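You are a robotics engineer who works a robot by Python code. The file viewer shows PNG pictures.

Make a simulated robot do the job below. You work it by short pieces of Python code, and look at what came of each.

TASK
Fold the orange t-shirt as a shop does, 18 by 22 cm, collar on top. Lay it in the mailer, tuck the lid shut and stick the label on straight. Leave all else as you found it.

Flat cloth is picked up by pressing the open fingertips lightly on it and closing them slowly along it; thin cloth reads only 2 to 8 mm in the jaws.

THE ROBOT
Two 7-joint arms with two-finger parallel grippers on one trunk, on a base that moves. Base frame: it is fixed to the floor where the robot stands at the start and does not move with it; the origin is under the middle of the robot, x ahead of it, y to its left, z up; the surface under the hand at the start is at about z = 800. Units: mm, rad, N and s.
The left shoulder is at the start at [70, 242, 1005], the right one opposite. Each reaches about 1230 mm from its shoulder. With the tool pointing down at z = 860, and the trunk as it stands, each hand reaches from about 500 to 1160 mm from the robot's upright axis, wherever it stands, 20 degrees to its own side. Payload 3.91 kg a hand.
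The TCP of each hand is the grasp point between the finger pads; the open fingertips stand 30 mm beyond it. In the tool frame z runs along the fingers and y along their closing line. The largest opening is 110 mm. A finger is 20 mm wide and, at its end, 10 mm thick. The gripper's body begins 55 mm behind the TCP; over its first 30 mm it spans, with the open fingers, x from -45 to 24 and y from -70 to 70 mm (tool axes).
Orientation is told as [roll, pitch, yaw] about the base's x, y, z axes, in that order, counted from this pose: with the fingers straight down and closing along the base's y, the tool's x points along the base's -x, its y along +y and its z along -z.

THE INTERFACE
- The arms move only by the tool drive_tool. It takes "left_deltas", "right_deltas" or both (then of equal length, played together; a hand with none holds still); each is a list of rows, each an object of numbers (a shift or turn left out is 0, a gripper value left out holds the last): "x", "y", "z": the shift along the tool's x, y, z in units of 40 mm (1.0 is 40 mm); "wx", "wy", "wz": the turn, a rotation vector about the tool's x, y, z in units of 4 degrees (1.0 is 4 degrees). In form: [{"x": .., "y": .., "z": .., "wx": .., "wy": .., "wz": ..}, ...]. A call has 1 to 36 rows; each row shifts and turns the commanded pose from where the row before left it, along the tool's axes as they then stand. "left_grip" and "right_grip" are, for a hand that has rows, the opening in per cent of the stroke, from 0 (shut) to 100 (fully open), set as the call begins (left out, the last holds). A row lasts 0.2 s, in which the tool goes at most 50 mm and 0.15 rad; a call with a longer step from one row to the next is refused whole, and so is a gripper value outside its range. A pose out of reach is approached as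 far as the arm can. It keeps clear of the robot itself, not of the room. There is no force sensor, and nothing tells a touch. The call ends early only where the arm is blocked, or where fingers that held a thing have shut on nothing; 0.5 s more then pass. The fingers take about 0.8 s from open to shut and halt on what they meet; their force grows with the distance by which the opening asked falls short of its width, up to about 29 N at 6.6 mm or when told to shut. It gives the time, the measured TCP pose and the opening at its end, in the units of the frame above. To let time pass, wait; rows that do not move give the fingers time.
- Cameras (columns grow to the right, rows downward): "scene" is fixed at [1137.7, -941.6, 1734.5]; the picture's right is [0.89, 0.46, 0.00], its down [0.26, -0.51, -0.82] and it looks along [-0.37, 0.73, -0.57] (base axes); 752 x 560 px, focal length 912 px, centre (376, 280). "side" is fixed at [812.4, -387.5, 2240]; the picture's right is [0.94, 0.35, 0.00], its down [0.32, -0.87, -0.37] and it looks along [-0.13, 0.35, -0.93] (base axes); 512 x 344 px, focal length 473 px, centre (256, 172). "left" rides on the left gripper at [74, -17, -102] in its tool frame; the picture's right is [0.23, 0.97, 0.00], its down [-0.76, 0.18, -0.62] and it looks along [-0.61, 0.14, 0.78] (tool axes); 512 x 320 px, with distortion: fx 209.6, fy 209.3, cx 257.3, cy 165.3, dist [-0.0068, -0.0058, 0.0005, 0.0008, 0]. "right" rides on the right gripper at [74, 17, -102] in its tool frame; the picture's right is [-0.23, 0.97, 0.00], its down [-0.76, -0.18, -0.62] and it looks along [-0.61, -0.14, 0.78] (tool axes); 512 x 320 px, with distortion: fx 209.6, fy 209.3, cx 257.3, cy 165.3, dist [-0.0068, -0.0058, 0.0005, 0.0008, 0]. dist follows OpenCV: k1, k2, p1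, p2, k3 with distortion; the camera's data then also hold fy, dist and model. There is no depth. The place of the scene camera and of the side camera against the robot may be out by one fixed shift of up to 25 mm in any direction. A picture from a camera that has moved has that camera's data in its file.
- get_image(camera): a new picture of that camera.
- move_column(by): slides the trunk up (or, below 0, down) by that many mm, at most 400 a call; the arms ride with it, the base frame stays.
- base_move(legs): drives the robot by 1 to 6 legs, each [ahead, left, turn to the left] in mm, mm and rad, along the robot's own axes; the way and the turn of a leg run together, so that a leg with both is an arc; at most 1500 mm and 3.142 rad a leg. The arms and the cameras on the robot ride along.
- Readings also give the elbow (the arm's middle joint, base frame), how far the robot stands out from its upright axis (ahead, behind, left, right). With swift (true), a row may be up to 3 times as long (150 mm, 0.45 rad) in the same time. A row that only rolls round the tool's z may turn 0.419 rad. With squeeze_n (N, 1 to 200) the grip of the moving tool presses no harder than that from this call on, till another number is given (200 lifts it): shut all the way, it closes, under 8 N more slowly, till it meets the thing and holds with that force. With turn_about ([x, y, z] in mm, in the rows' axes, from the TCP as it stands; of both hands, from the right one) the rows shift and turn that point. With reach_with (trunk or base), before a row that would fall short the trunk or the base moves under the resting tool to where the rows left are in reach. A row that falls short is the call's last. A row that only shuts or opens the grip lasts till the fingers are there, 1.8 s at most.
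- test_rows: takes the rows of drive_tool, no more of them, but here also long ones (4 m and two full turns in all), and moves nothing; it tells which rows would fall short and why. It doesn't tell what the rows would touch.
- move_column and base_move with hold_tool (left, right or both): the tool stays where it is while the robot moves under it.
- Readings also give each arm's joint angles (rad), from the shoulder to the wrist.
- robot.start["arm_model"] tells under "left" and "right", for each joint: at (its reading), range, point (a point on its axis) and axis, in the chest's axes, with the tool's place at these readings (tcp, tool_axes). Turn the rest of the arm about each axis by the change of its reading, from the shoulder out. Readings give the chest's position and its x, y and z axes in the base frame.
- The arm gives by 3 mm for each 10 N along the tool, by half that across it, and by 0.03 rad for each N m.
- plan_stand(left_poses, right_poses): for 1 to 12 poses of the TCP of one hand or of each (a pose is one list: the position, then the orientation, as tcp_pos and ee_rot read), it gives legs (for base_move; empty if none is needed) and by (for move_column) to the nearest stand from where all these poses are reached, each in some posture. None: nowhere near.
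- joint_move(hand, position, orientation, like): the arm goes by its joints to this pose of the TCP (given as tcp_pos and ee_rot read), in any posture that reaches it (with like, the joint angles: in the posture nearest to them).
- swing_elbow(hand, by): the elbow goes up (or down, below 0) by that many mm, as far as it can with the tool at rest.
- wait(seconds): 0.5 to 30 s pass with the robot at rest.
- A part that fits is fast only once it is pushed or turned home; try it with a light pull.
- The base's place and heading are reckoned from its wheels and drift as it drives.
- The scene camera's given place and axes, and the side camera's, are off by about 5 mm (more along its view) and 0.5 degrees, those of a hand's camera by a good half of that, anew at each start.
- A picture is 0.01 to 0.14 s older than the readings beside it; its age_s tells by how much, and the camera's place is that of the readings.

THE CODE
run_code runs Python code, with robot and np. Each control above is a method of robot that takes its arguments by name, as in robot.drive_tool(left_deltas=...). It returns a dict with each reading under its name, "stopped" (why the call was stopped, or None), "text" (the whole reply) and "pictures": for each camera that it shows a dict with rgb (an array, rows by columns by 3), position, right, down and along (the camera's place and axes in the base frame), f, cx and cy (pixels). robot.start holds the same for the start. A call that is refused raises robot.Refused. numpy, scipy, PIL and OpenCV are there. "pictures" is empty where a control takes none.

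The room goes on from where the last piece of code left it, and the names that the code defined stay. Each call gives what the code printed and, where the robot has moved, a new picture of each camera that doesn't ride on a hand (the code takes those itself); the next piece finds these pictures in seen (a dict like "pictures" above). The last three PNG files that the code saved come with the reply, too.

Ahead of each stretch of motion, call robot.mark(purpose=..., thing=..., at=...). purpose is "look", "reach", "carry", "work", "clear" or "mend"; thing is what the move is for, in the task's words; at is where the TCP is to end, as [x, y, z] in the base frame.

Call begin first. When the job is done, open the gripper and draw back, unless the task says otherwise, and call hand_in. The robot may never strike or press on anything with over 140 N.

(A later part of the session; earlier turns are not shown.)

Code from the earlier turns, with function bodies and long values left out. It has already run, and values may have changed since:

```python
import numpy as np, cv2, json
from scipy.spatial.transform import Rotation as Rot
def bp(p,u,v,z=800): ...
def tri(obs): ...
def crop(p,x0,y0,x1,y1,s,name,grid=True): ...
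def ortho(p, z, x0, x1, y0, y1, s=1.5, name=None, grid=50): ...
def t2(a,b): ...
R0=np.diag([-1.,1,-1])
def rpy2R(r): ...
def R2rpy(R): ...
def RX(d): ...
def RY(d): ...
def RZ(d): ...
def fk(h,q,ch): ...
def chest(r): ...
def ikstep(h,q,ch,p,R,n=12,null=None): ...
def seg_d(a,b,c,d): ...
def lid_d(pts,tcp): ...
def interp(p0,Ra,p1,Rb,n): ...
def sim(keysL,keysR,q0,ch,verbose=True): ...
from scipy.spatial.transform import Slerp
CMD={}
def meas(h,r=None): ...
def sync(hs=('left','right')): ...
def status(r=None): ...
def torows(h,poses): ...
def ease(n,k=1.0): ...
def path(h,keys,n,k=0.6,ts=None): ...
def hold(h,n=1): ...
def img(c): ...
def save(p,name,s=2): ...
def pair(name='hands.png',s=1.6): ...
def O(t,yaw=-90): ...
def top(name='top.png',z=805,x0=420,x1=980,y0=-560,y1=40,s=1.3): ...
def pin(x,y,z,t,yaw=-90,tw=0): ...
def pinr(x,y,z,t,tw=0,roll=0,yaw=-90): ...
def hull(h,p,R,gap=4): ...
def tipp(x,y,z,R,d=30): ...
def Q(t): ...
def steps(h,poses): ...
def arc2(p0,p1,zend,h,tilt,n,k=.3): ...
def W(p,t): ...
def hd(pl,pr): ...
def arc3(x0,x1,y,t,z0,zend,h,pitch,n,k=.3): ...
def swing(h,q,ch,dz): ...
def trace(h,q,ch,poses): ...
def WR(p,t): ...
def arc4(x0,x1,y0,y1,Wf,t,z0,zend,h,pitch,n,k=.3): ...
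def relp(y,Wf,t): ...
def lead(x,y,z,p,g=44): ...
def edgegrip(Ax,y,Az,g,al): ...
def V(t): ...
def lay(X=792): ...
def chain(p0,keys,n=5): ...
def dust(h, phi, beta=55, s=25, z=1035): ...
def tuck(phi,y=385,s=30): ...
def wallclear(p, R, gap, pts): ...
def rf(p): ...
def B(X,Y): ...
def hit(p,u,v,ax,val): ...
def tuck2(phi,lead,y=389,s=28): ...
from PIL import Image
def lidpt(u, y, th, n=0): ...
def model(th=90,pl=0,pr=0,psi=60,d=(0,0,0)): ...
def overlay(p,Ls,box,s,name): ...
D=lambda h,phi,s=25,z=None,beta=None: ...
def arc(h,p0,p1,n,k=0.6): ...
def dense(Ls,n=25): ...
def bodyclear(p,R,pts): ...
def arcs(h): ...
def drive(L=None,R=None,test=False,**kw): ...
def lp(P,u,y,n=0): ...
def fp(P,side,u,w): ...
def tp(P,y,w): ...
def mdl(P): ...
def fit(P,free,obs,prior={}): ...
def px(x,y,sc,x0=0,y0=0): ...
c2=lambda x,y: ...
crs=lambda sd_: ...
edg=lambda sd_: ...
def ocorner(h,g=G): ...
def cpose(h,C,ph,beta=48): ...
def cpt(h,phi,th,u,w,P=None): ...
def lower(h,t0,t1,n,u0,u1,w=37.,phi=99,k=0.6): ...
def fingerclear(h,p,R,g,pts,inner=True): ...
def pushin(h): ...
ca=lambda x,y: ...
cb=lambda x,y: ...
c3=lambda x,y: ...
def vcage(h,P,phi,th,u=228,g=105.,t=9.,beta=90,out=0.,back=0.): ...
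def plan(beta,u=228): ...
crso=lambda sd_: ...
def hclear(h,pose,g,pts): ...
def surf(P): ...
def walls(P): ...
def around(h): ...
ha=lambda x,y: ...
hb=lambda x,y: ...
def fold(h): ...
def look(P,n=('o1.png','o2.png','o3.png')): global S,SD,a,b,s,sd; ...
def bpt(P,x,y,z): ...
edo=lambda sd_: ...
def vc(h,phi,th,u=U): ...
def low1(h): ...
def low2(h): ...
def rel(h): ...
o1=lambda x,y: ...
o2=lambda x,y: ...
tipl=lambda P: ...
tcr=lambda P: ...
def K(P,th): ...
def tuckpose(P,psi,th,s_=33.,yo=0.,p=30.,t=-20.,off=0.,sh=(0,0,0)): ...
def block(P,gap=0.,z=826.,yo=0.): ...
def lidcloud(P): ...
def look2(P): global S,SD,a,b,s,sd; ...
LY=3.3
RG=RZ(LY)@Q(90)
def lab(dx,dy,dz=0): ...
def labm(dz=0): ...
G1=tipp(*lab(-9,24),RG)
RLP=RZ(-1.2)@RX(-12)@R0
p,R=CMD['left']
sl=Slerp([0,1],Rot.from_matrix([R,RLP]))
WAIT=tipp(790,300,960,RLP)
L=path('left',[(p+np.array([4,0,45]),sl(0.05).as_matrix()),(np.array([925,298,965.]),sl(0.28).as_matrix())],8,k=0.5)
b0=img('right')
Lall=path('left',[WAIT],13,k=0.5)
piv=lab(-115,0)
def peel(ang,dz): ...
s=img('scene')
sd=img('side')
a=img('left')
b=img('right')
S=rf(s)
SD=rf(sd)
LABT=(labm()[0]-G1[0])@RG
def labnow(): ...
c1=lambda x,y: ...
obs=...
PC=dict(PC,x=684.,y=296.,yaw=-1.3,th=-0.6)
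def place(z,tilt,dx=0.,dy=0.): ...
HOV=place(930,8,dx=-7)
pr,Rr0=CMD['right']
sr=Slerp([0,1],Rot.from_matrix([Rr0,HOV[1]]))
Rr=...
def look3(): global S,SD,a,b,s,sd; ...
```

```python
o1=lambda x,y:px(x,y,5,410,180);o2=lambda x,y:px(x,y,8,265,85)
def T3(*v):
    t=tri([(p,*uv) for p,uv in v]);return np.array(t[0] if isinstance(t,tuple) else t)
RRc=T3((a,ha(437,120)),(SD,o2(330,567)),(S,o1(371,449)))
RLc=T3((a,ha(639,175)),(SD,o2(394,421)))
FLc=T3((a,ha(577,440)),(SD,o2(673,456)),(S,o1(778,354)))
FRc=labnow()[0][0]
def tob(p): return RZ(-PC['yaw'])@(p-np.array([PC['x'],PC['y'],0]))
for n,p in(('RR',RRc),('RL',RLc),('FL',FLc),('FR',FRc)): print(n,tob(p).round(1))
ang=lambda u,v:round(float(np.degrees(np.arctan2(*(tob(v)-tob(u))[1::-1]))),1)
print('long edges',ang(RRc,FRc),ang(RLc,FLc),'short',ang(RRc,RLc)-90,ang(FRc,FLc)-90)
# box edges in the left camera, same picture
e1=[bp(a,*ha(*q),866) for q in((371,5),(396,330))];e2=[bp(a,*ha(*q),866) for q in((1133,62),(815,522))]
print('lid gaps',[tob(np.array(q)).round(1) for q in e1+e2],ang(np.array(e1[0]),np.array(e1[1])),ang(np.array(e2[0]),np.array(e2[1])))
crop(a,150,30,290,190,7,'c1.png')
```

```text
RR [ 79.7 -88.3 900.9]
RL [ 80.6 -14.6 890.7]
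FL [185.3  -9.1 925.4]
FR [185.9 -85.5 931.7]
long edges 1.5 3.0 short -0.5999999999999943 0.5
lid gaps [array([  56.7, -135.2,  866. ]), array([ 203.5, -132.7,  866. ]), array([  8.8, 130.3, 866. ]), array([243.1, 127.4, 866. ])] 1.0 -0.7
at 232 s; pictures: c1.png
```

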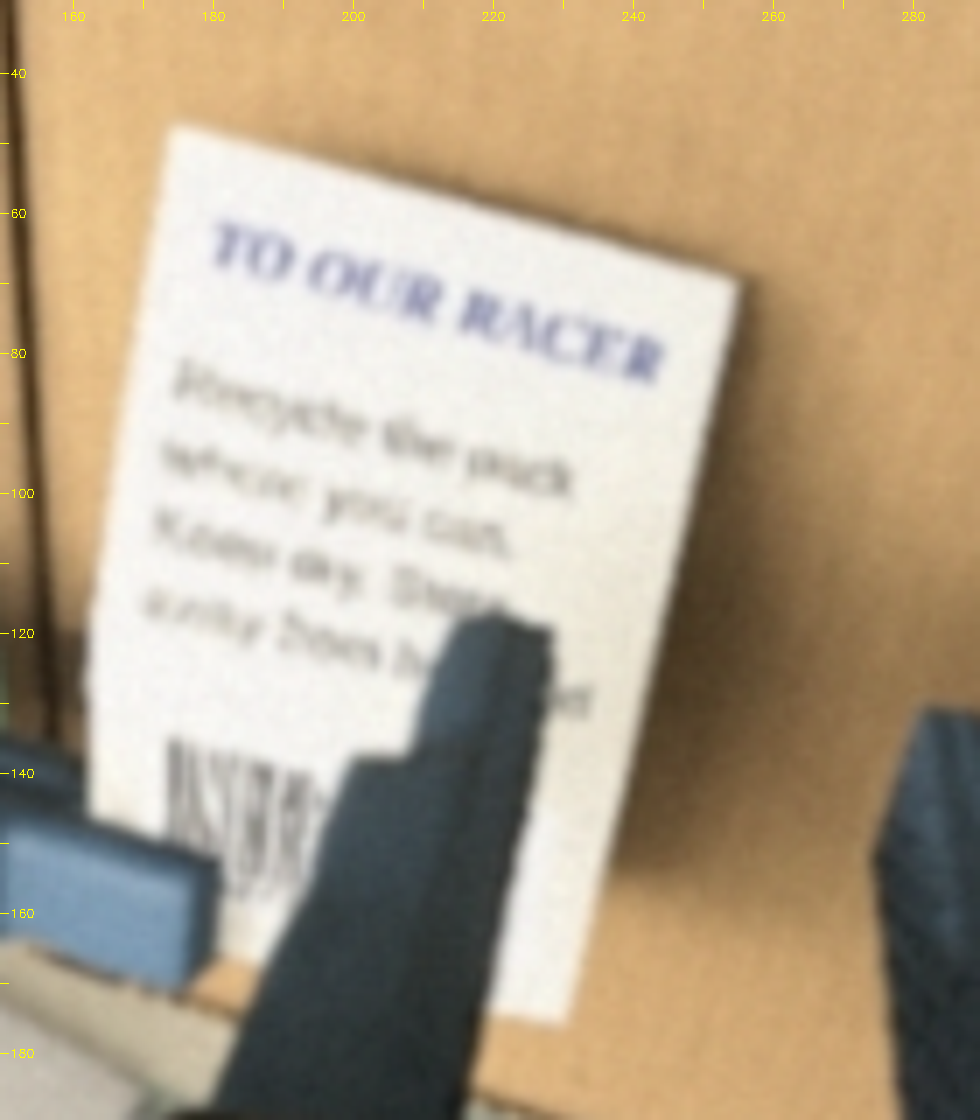

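```python
def place(z,tilt,dx=0.,dy=0.,yw=0.):
    R=RZ(PC['yaw']+yw)@RY(-tilt)@Q(90);p=bpt(PC,183.5+dx,-92+dy,z);return (p,R)
PLC=place(889,11,dx=0,yw=-0.8)
Rr=path('right',[place(906,8,dx=-7,yw=-0.8),PLC],9,k=0.7)
RV=RZ(PC['yaw'])@R0
def lpress(x,z,y=-49.): return tipp(*bpt(PC,x,y,z),RV)
L=path('left',[lpress(100,905)],9,k=0.7)
print(steps('left',L),steps('right',Rr),[min(hclear('right',p_,0,lidcloud(PC))) for p_ in Rr],[round(hd(l,p_)) for l,p_ in zip(L,Rr)],round(hd(lpress(100,864),PLC)))
drive(L,Rr)
look3()
```

```text
0.25 0.12 [np.float64(6.0), np.float64(6.0), np.float64(6.0), np.float64(6.0), np.float64(6.0), np.float64(6.0), np.float64(6.0), np.float64(6.0), np.float64(5.3)] [59, 57, 54, 52, 51, 52, 56, 58, 59] 41
t 234.7 stopped None base [14.8, 264.9, -0.008] chest [27.9, 260.3, 1279.4]
  left [781.2 245.8 935.6] [0.003, 0.0, -0.019] gap 35.8 | off cmd [-1.7  1.1  0.6] [ 0.2 -0.   0.2] | elbow [599.0, 661.0, 1358.0] [1.758, 0.363, -2.1, 1.696, 1.691, -1.094, 1.251]
  right [865.1 198.5 889.4] [1.574, -0.19, -0.042] gap 0.0 | off cmd [-0.3 -1.4  0.4] [ 0.2  0.1 -0.3] | elbow [410.0, -231.0, 929.0] [0.705, 0.527, -0.864, 1.361, 2.416, -0.97, -0.215]
at 235 s; pictures: scene, side, o3.png, o2.png, o1.png
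```

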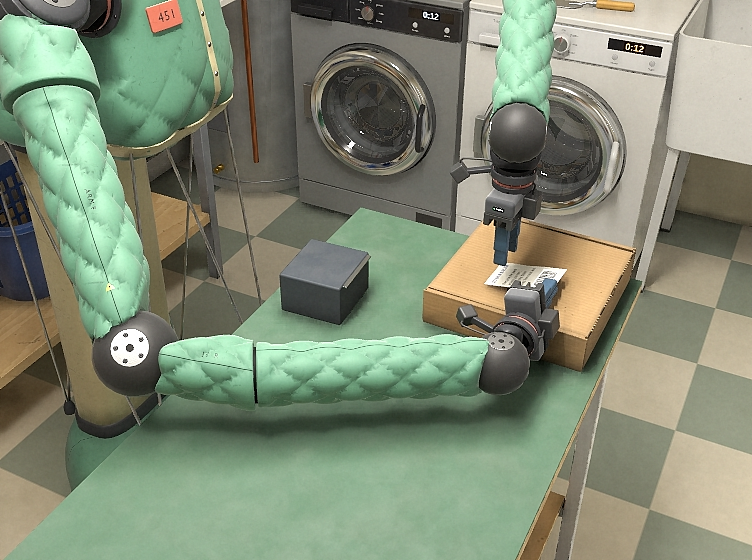

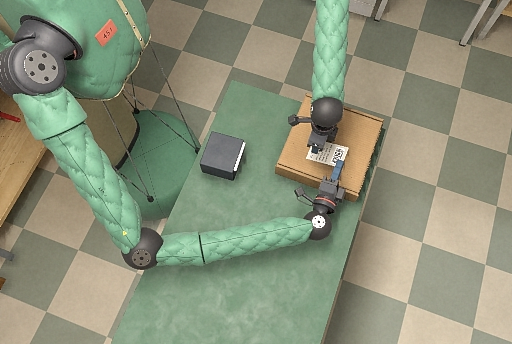

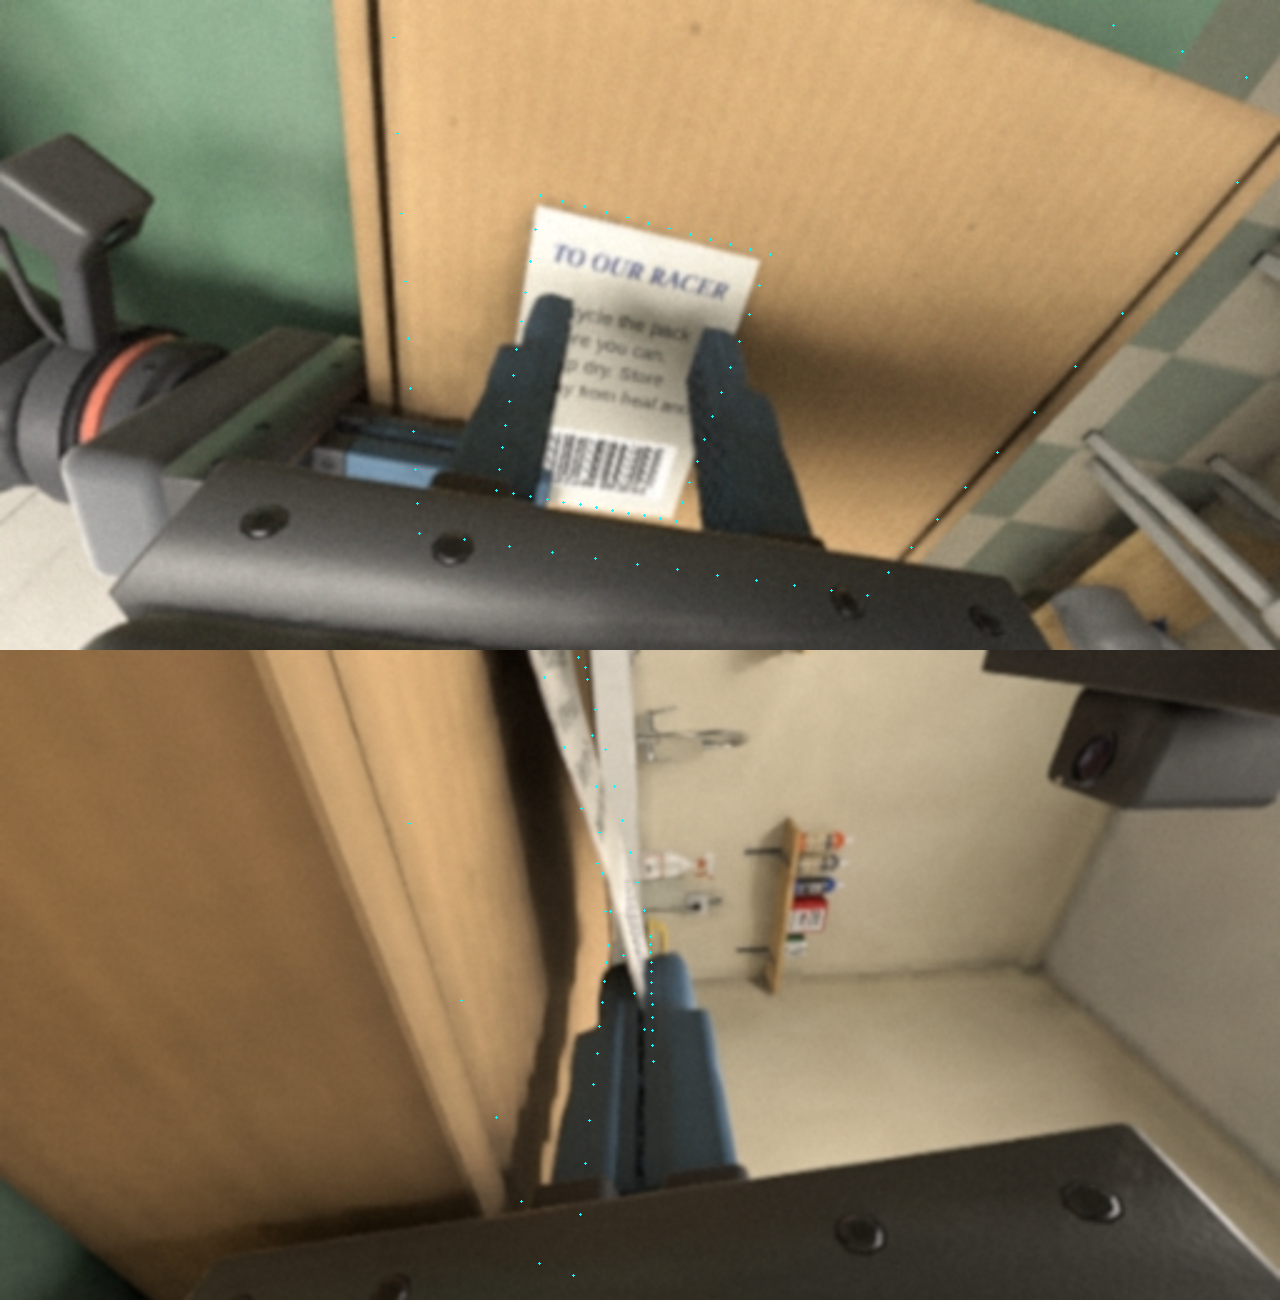

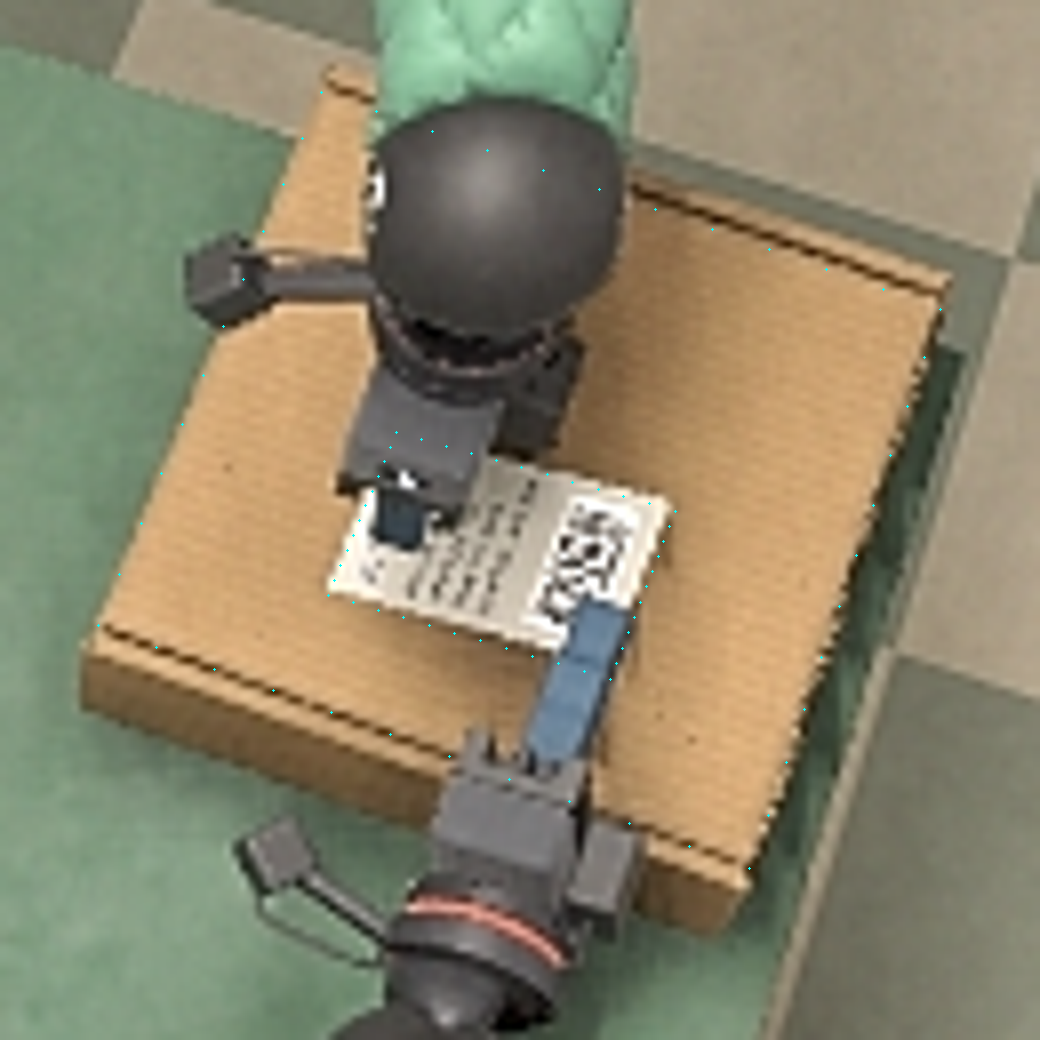

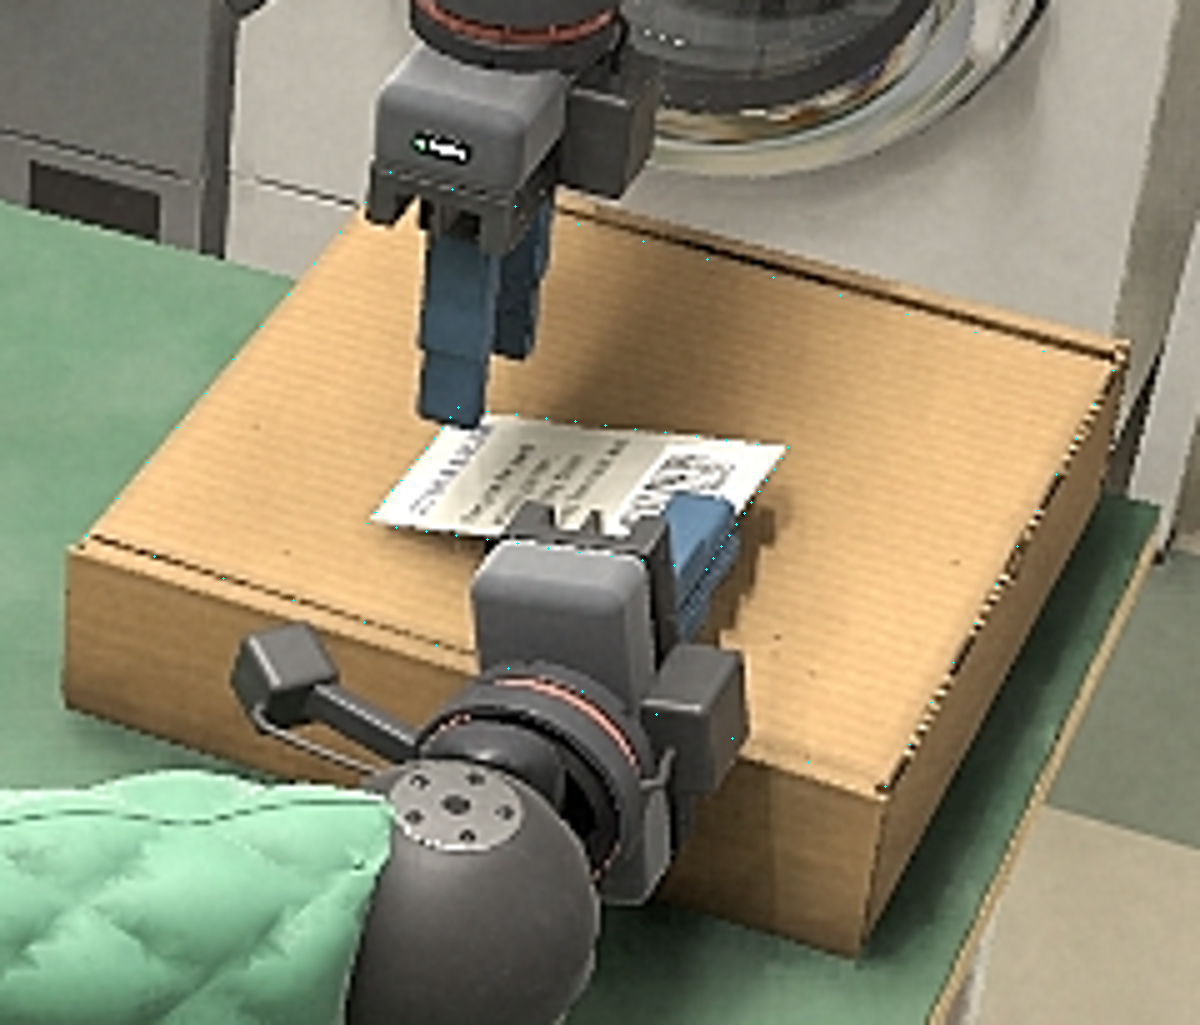

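```python
g=lambda q,z=866.5:np.array(bp(a,*ha(*q),z))
r1,r2=g((538,206)),g((759,260));k1,k2=g((975,0)),g((1278,122));s1,s2=g((372,5)),g((394,400));t1,t2=g((1278,140)),g((905,560))
print('label rear',tob(r1).round(1),tob(r2).round(1),ang(r1,r2)-90,'| box back',ang(k1,k2)-90,tob(k1).round(1),'sides',ang(s1,s2),ang(t1,t2))
RRc=T3((a,ha(538,206)),(SD,o2(328,590)),(S,o1(371,517)));FLc=T3((a,ha(671,516)),(SD,o2(668,500)),(S,o1(789,447)))
print(tob(RRc).round(1),tob(FLc).round(1),tob(labnow()[0][0]).round(1),ang(RRc,labnow()[0][0]),ang(r2,FLc))
ortho(a,866.5,660,900,140,440,s=3.5,name='c1.png',grid=0);
```

```text
label rear [ 83.8 -85.8 866.5] [ 84.5 -10.6 866.5] -0.5 | box back -1.0 [  4.9  18.6 866.5] sides -0.6 -0.3
[ 80.4 -85.2 872.7] [191.8 -11.  891.6] [192.2 -87.5 891.1] -1.2 -0.2
at 235 s; pictures: c1.png
```

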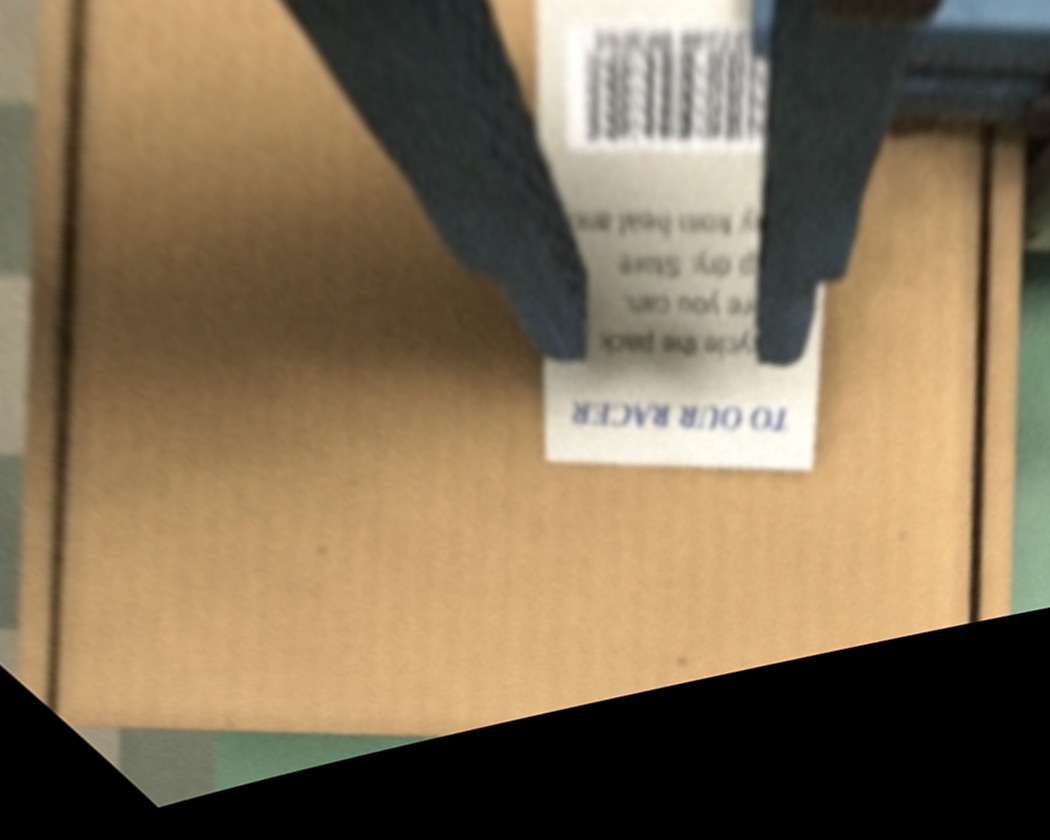

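```python
def lpress(x,z,y=-49.3): return tipp(*bpt(PC,x+1.5,y,z),RV)
L=path('left',[lpress(99,872),lpress(99,863.6)],6,k=0.5,ts=[3.5,6])
PL2=place(888.5,12,dx=-1.5,yw=-0.8)
Rr=path('right',[PL2],6)
robot.mark(purpose='work',thing='label',at=[float(v) for v in L[-1][0]])
drive(L,Rr)
print('tip z',meas('left')[0][2]-30)
a0=img('left');b0=img('right')
Image.fromarray(np.vstack([a0['rgb'][:260],b0['rgb'][:260]])).resize((1280,1300),Image.BICUBIC).save('p.png')
```

```text
t 236.4 stopped None base [14.8, 264.9, -0.008] chest [27.4, 260.6, 1279.3]
  left [782.2 246.  895.5] [0.002, 0.0, -0.019] gap 35.8 | off cmd [-1.2  1.6  1.9] [ 0.1 -0.   0.2] | elbow [604.0, 653.0, 1335.0] [1.714, 0.346, -2.124, 1.667, 1.662, -1.056, 1.253]
  right [863.9 199.  888.9] [1.576, -0.208, -0.042] gap 0.0 | off cmd [ 0.  -0.9  0.4] [ 0.3  0.1 -0.2] | elbow [409.0, -230.0, 927.0] [0.702, 0.525, -0.859, 1.361, 2.414, -0.974, -0.232]
tip z 865.5
at 236 s; pictures: scene, side, p.png
```

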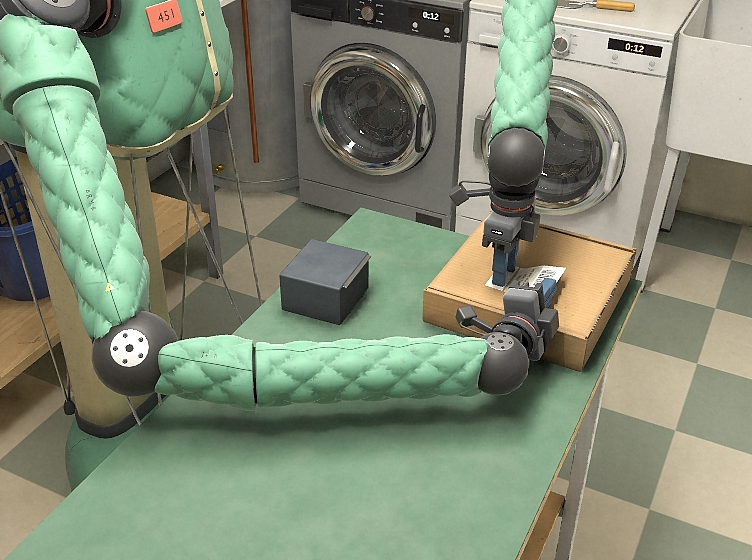

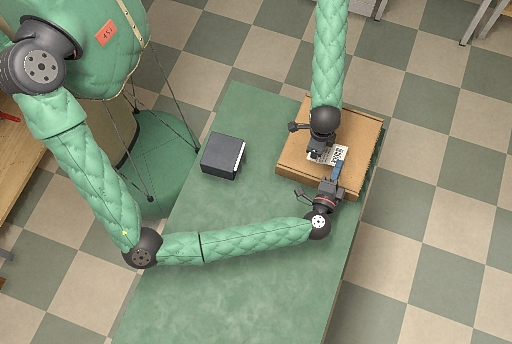

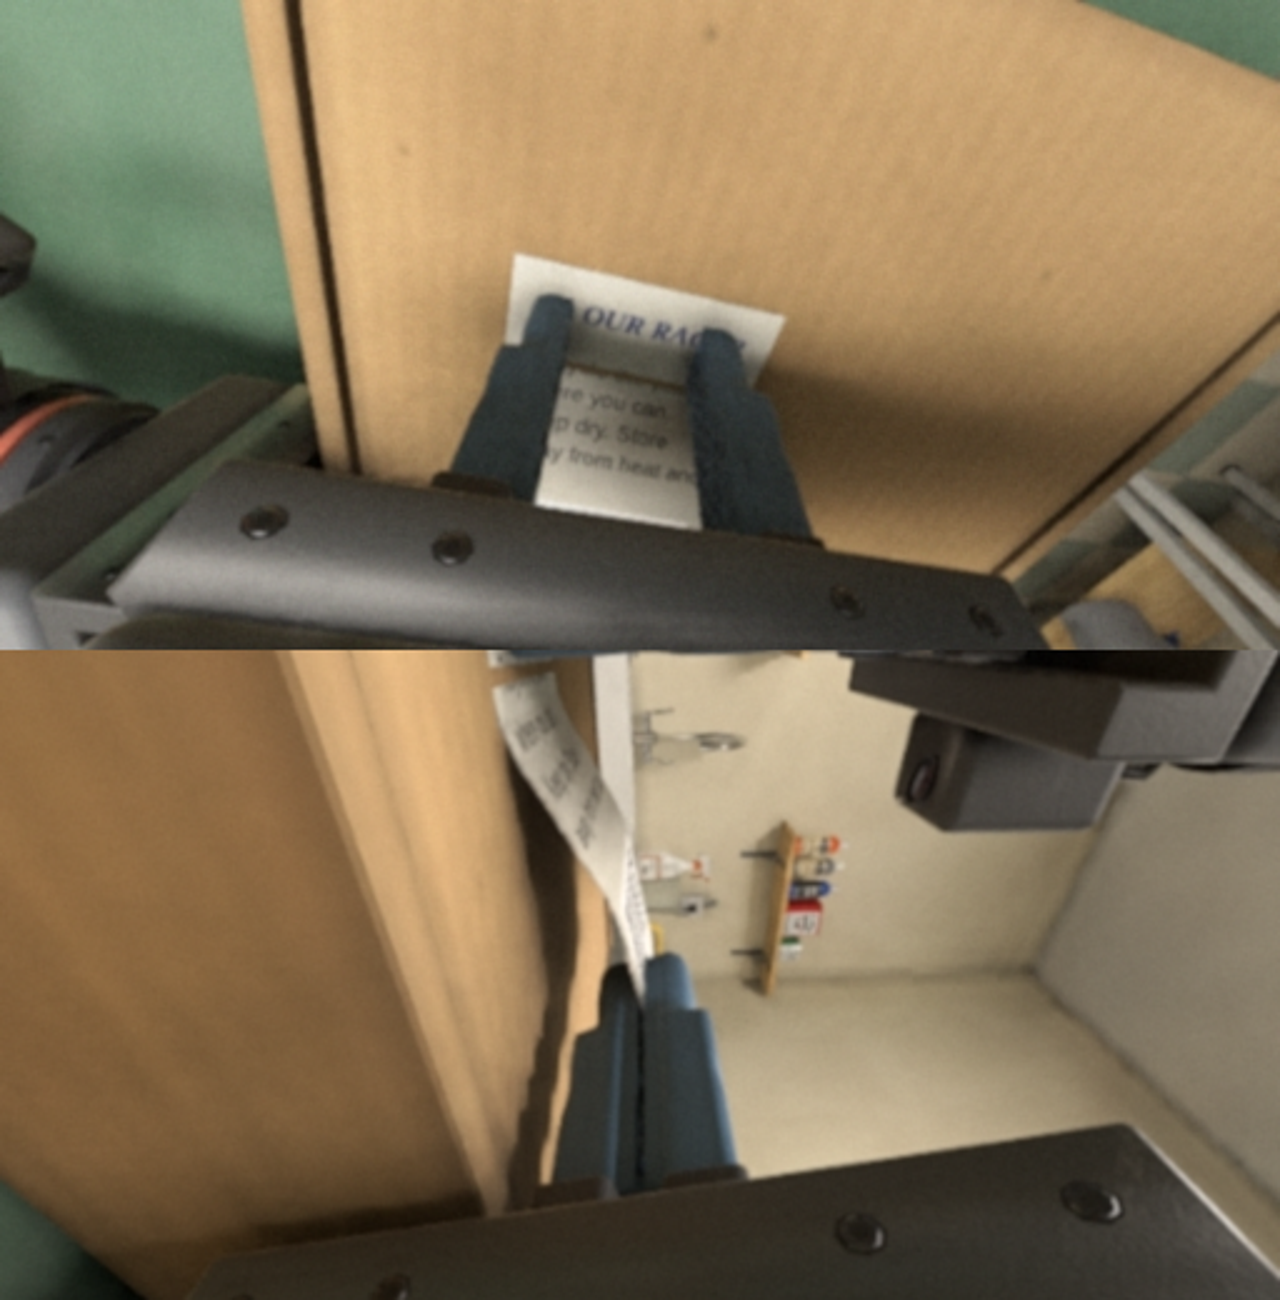

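```python
STEADY=place(883,0,dx=54,yw=0)
Rr=hold('right',2)+path('right',[place(895,10,dx=30,yw=-0.6),place(892,2,dx=50),STEADY],8,k=0.6,ts=[3.5,6,8])
print(steps('right',Rr),[min(hclear('right',p_,7,lidcloud(PC))) for p_ in Rr])
robot.mark(purpose='clear',thing='label',at=[float(v) for v in STEADY[0]])
try: drive(None,Rr,rg=7)
except RuntimeError as e: print(e)
def look4():
    global s,sd,a,b,S,SD
    s=img('scene');sd=img('side');a=img('left');b=img('right');S=rf(s);SD=rf(sd)
    Image.fromarray(np.vstack([a['rgb'][:260],b['rgb'][:260]])).resize((1280,1300),Image.BICUBIC).save('p.png')
    overlay(S,mdl(PC)[:1],(410,180,650,385),5,'o1.png')
look4()
```

```text
0.48 [np.float64(1.4), np.float64(1.4), np.float64(3.5), np.float64(5.8), np.float64(6.0), np.float64(6.0), np.float64(6.0), np.float64(4.9), np.float64(0.7), np.float64(0.0)]
t 239.0 stopped None base [14.8, 264.9, -0.008] chest [27.7, 260.8, 1280.3]
  left [782.1 245.5 895.1] [0.0, -0.002, -0.017] gap 35.8 | off cmd [-1.3  1.1  1.5] [-0.  -0.1  0.3] | elbow [605.0, 653.0, 1335.9] [1.714, 0.346, -2.126, 1.669, 1.658, -1.054, 1.257]
  right [919.6 198.  884.9] [1.574, -0.004, -0.023] gap 7.4 | off cmd [ 0.2 -0.6  1.9] [ 0.2 -0.2 -0. ] | elbow [452.0, -196.0, 949.0] [0.796, 0.456, -0.897, 1.162, 2.457, -1.068, -0.084]
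at 239 s; pictures: scene, side, p.png, o1.png
```

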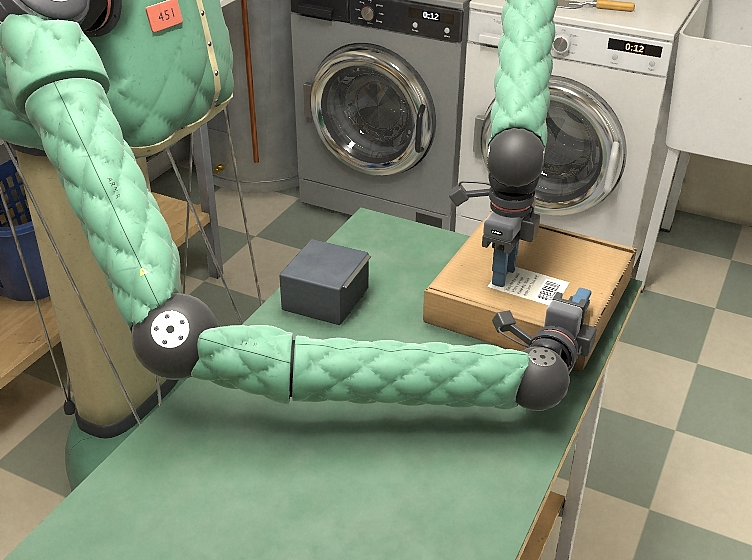

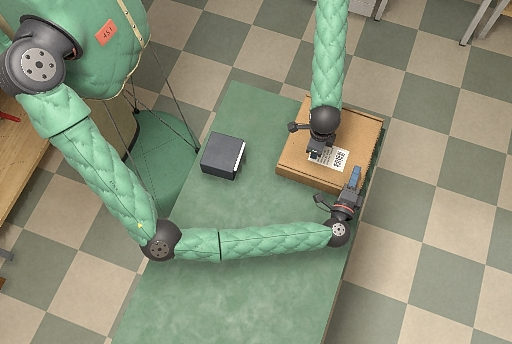

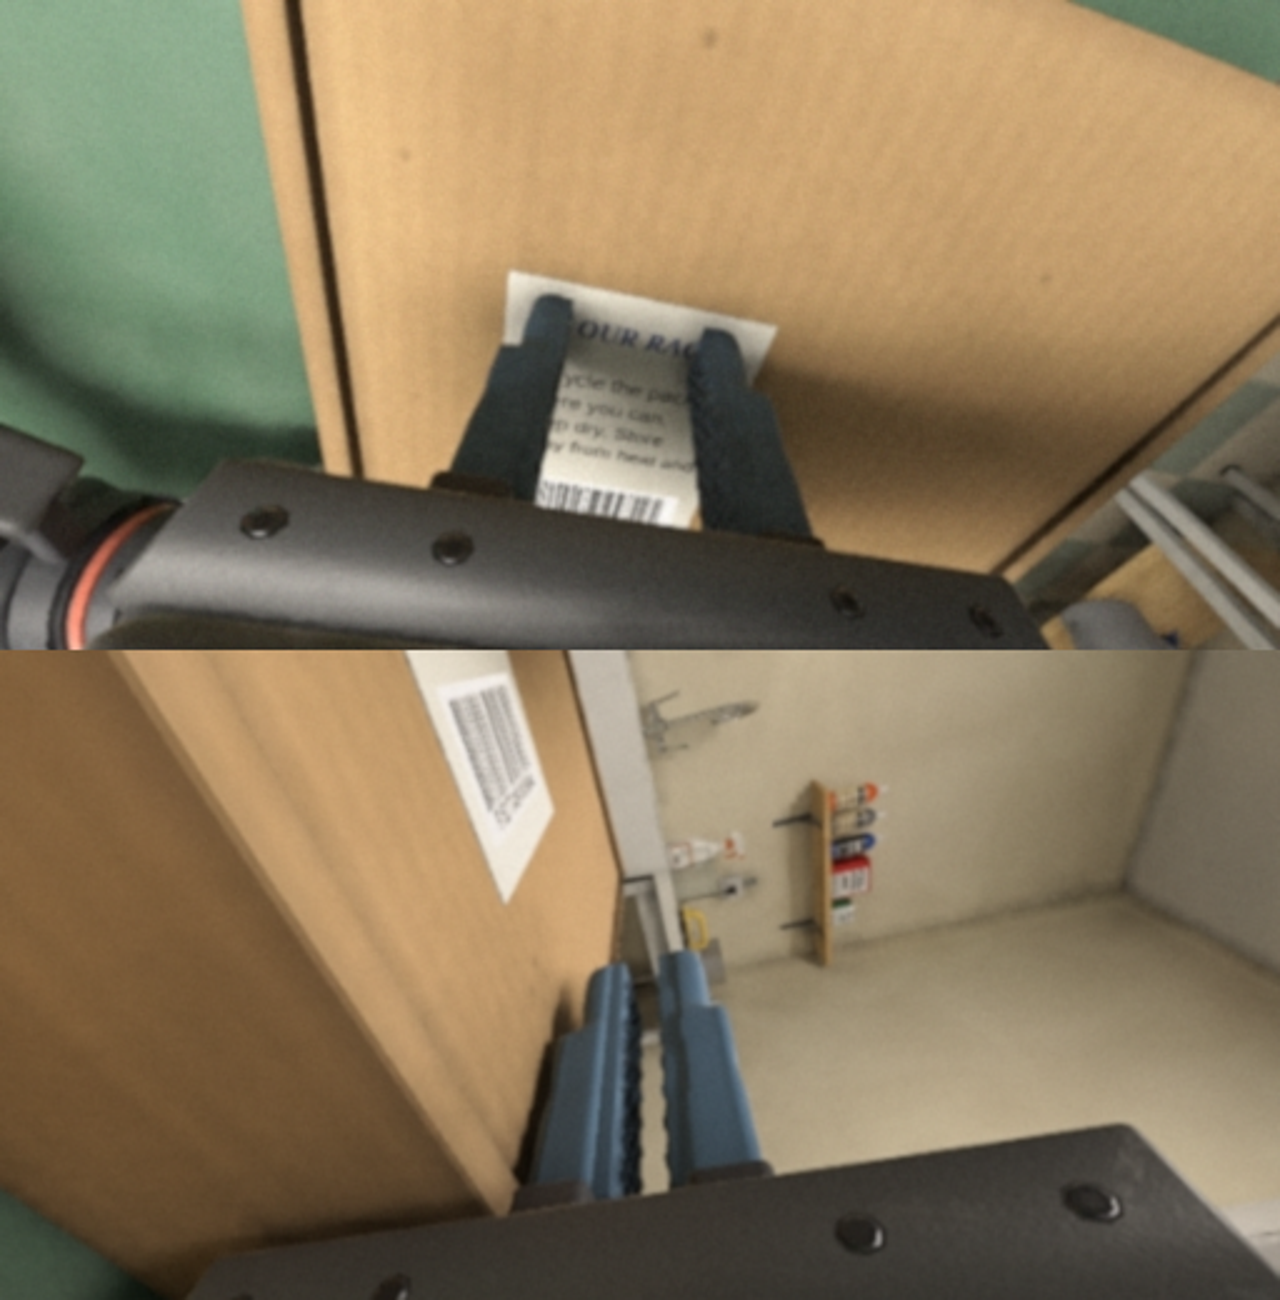

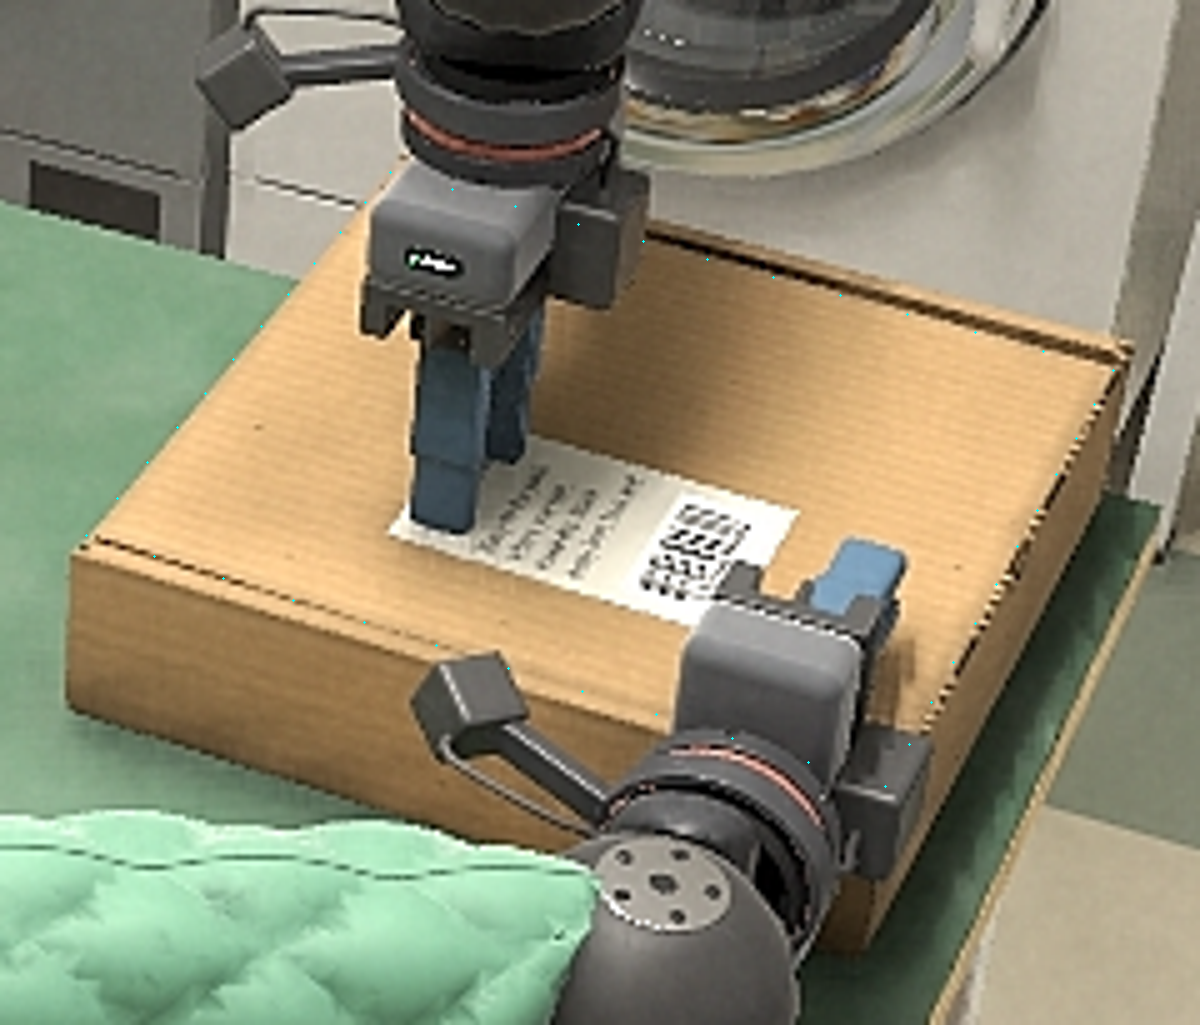

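```python
b_prev=b;S_prev=S
L=path('left',[lpress(99,862.2)],2)+[lpress(99+15*e,862.2-0.2*e) for e in ease(3,0.4)]
robot.mark(purpose='work',thing='label',at=[float(v) for v in lpress(188,861)[0]])
drive(L,None)
print('tip z',meas('left')[0][2]-30)
look4()
def corners(p,box,thr=(200,200,190)):
    x0,y0,x1,y1=box;im=p['rgb'][y0:y1,x0:x1].astype(int)
    return (im[...,2]>165)&(abs(im[...,0]-im[...,2])<45)
m0,m1=corners(b_prev,(150,0,230,110)),corners(b,(150,0,230,110))
print(m0.sum(),m1.sum(),np.argwhere(m0).max(0),np.argwhere(m1).max(0))
```

```text
t 240.4 stopped None base [14.8, 264.9, -0.008] chest [26.4, 260.9, 1280.3]
  left [796.1 244.8 894.8] [0.0, 0.005, -0.021] gap 35.8 | off cmd [-2.3  0.7  2.8] [0.  0.3 0.1] | elbow [606.0, 649.0, 1329.0] [1.7, 0.339, -2.112, 1.625, 1.676, -1.068, 1.215]
  right [919.4 198.  884.5] [1.567, -0.003, -0.021] gap 7.2 | off cmd [ 0.  -0.6  1.5] [-0.2 -0.2  0.1] | elbow [453.0, -196.0, 950.0] [0.799, 0.456, -0.901, 1.159, 2.454, -1.07, -0.082]
tip z 864.8
2912 2911 [99 79] [106  72]
at 240 s; pictures: scene, side, p.png, o1.png
```

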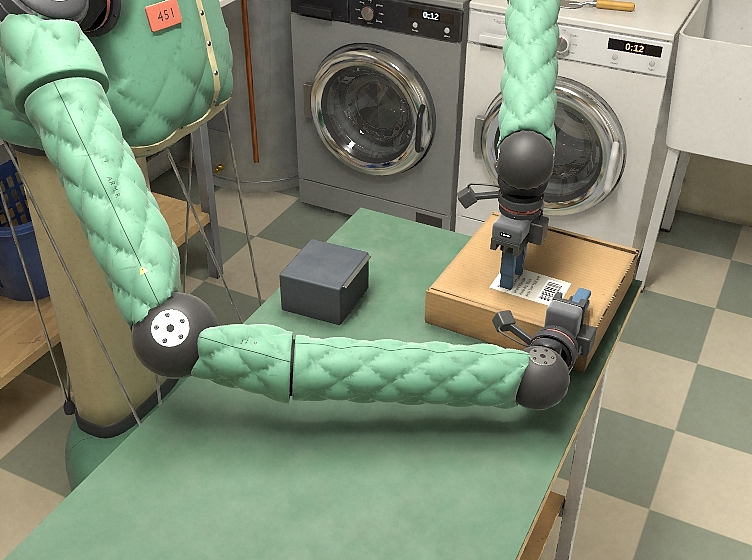

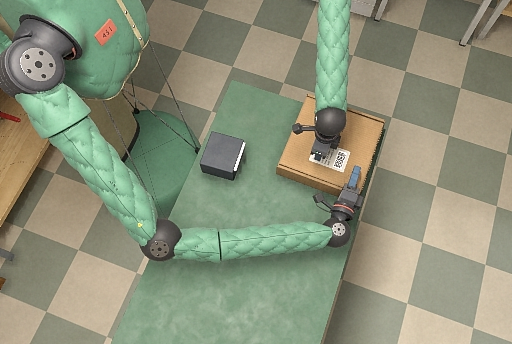

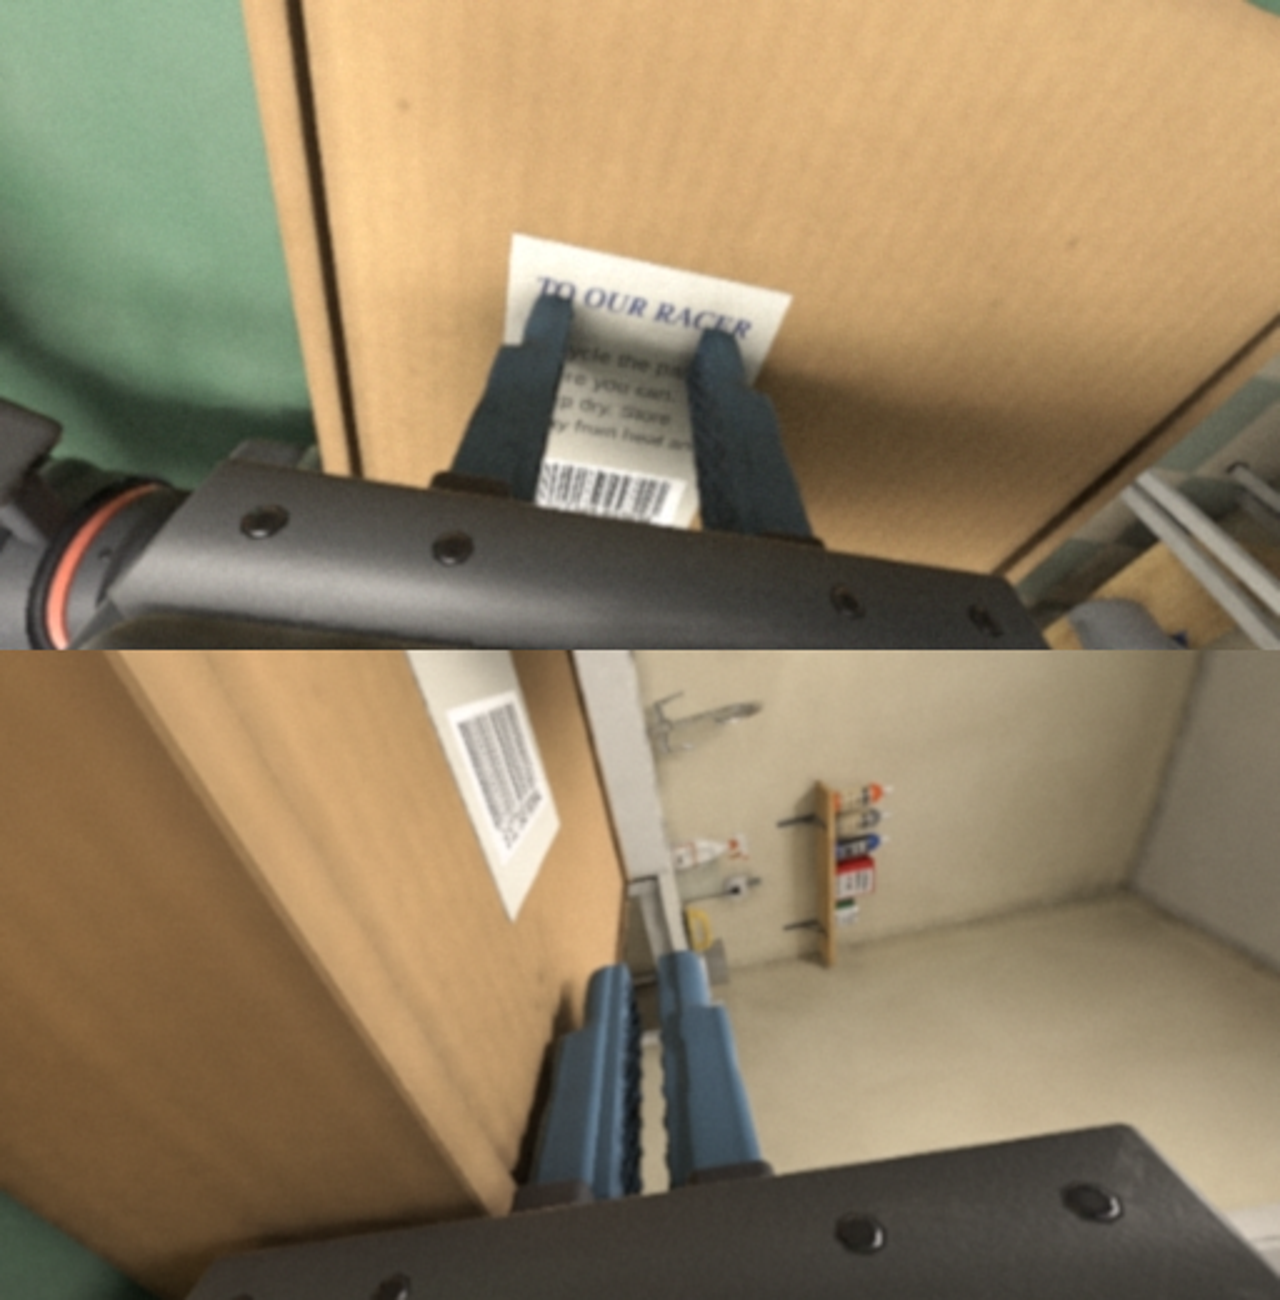

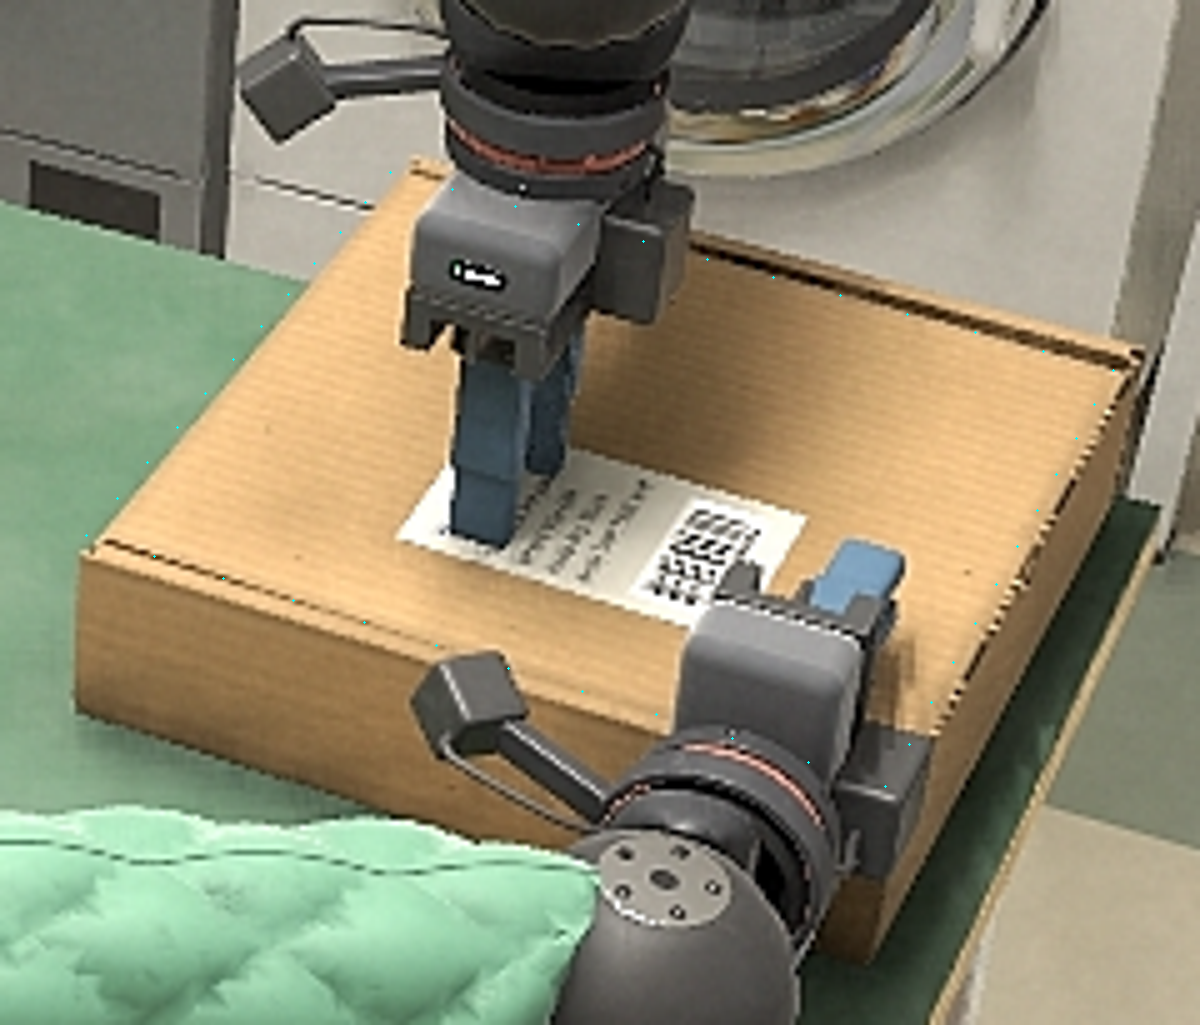

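```python
ST2=(STEADY[0]+np.array([0,0,-1.8]),STEADY[1])
L=path('left',[lpress(114,862.6)],2)+[lpress(114+39*e,862.6-0.8*e) for e in ease(6,0.4)]
Rr=path('right',[ST2],2)+[ST2]*6
S0=S
drive(L,Rr)
s=img('scene');S=rf(s)
def shift(A,B,box):
    x0,y0,x1,y1=box;f=lambda p:cv2.cvtColor(p['rgb'][y0:y1,x0:x1],cv2.COLOR_RGB2GRAY).astype(np.float32)
    w=np.eye(2,3,dtype=np.float32);cv2.findTransformECC(f(A),f(B),w,cv2.MOTION_TRANSLATION);return w[:,2].round(2)
d=shift(S0,S,(415,280,450,328));print('box corner shift px',d,'tip z',meas('left')[0][2]-30)
if abs(d[0])<2.5:
    L=[lpress(153+39*e,861.8-0.8*e) for e in ease(6,0.5)]+[lpress(192,861.0)]
    drive(L,None);print('tip z',meas('left')[0][2]-30)
look4();print('box corner shift px',shift(S0,S,(415,280,450,328)))
```

```text
t 242.5 stopped None base [14.9, 264.9, -0.008] chest [26.8, 261.0, 1280.6]
  left [836.6 244.8 894.2] [0.002, 0.002, -0.019] gap 35.5 | off cmd [-0.7  1.6  2.4] [0.1 0.1 0.2] | elbow [611.0, 636.0, 1320.0] [1.681, 0.314, -2.098, 1.518, 1.707, -1.084, 1.134]
  right [919.5 197.8 883.6] [1.566, -0.003, -0.021] gap 6.2 | off cmd [ 0.1 -0.8  2.4] [-0.3 -0.2  0.1] | elbow [453.0, -196.0, 950.0] [0.799, 0.456, -0.901, 1.159, 2.452, -1.07, -0.082]
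box corner shift px [ 2.96 -0.01] tip z 864.2
box corner shift px [3.01 0.01]
at 242 s; pictures: scene, side, p.png, o1.png
```

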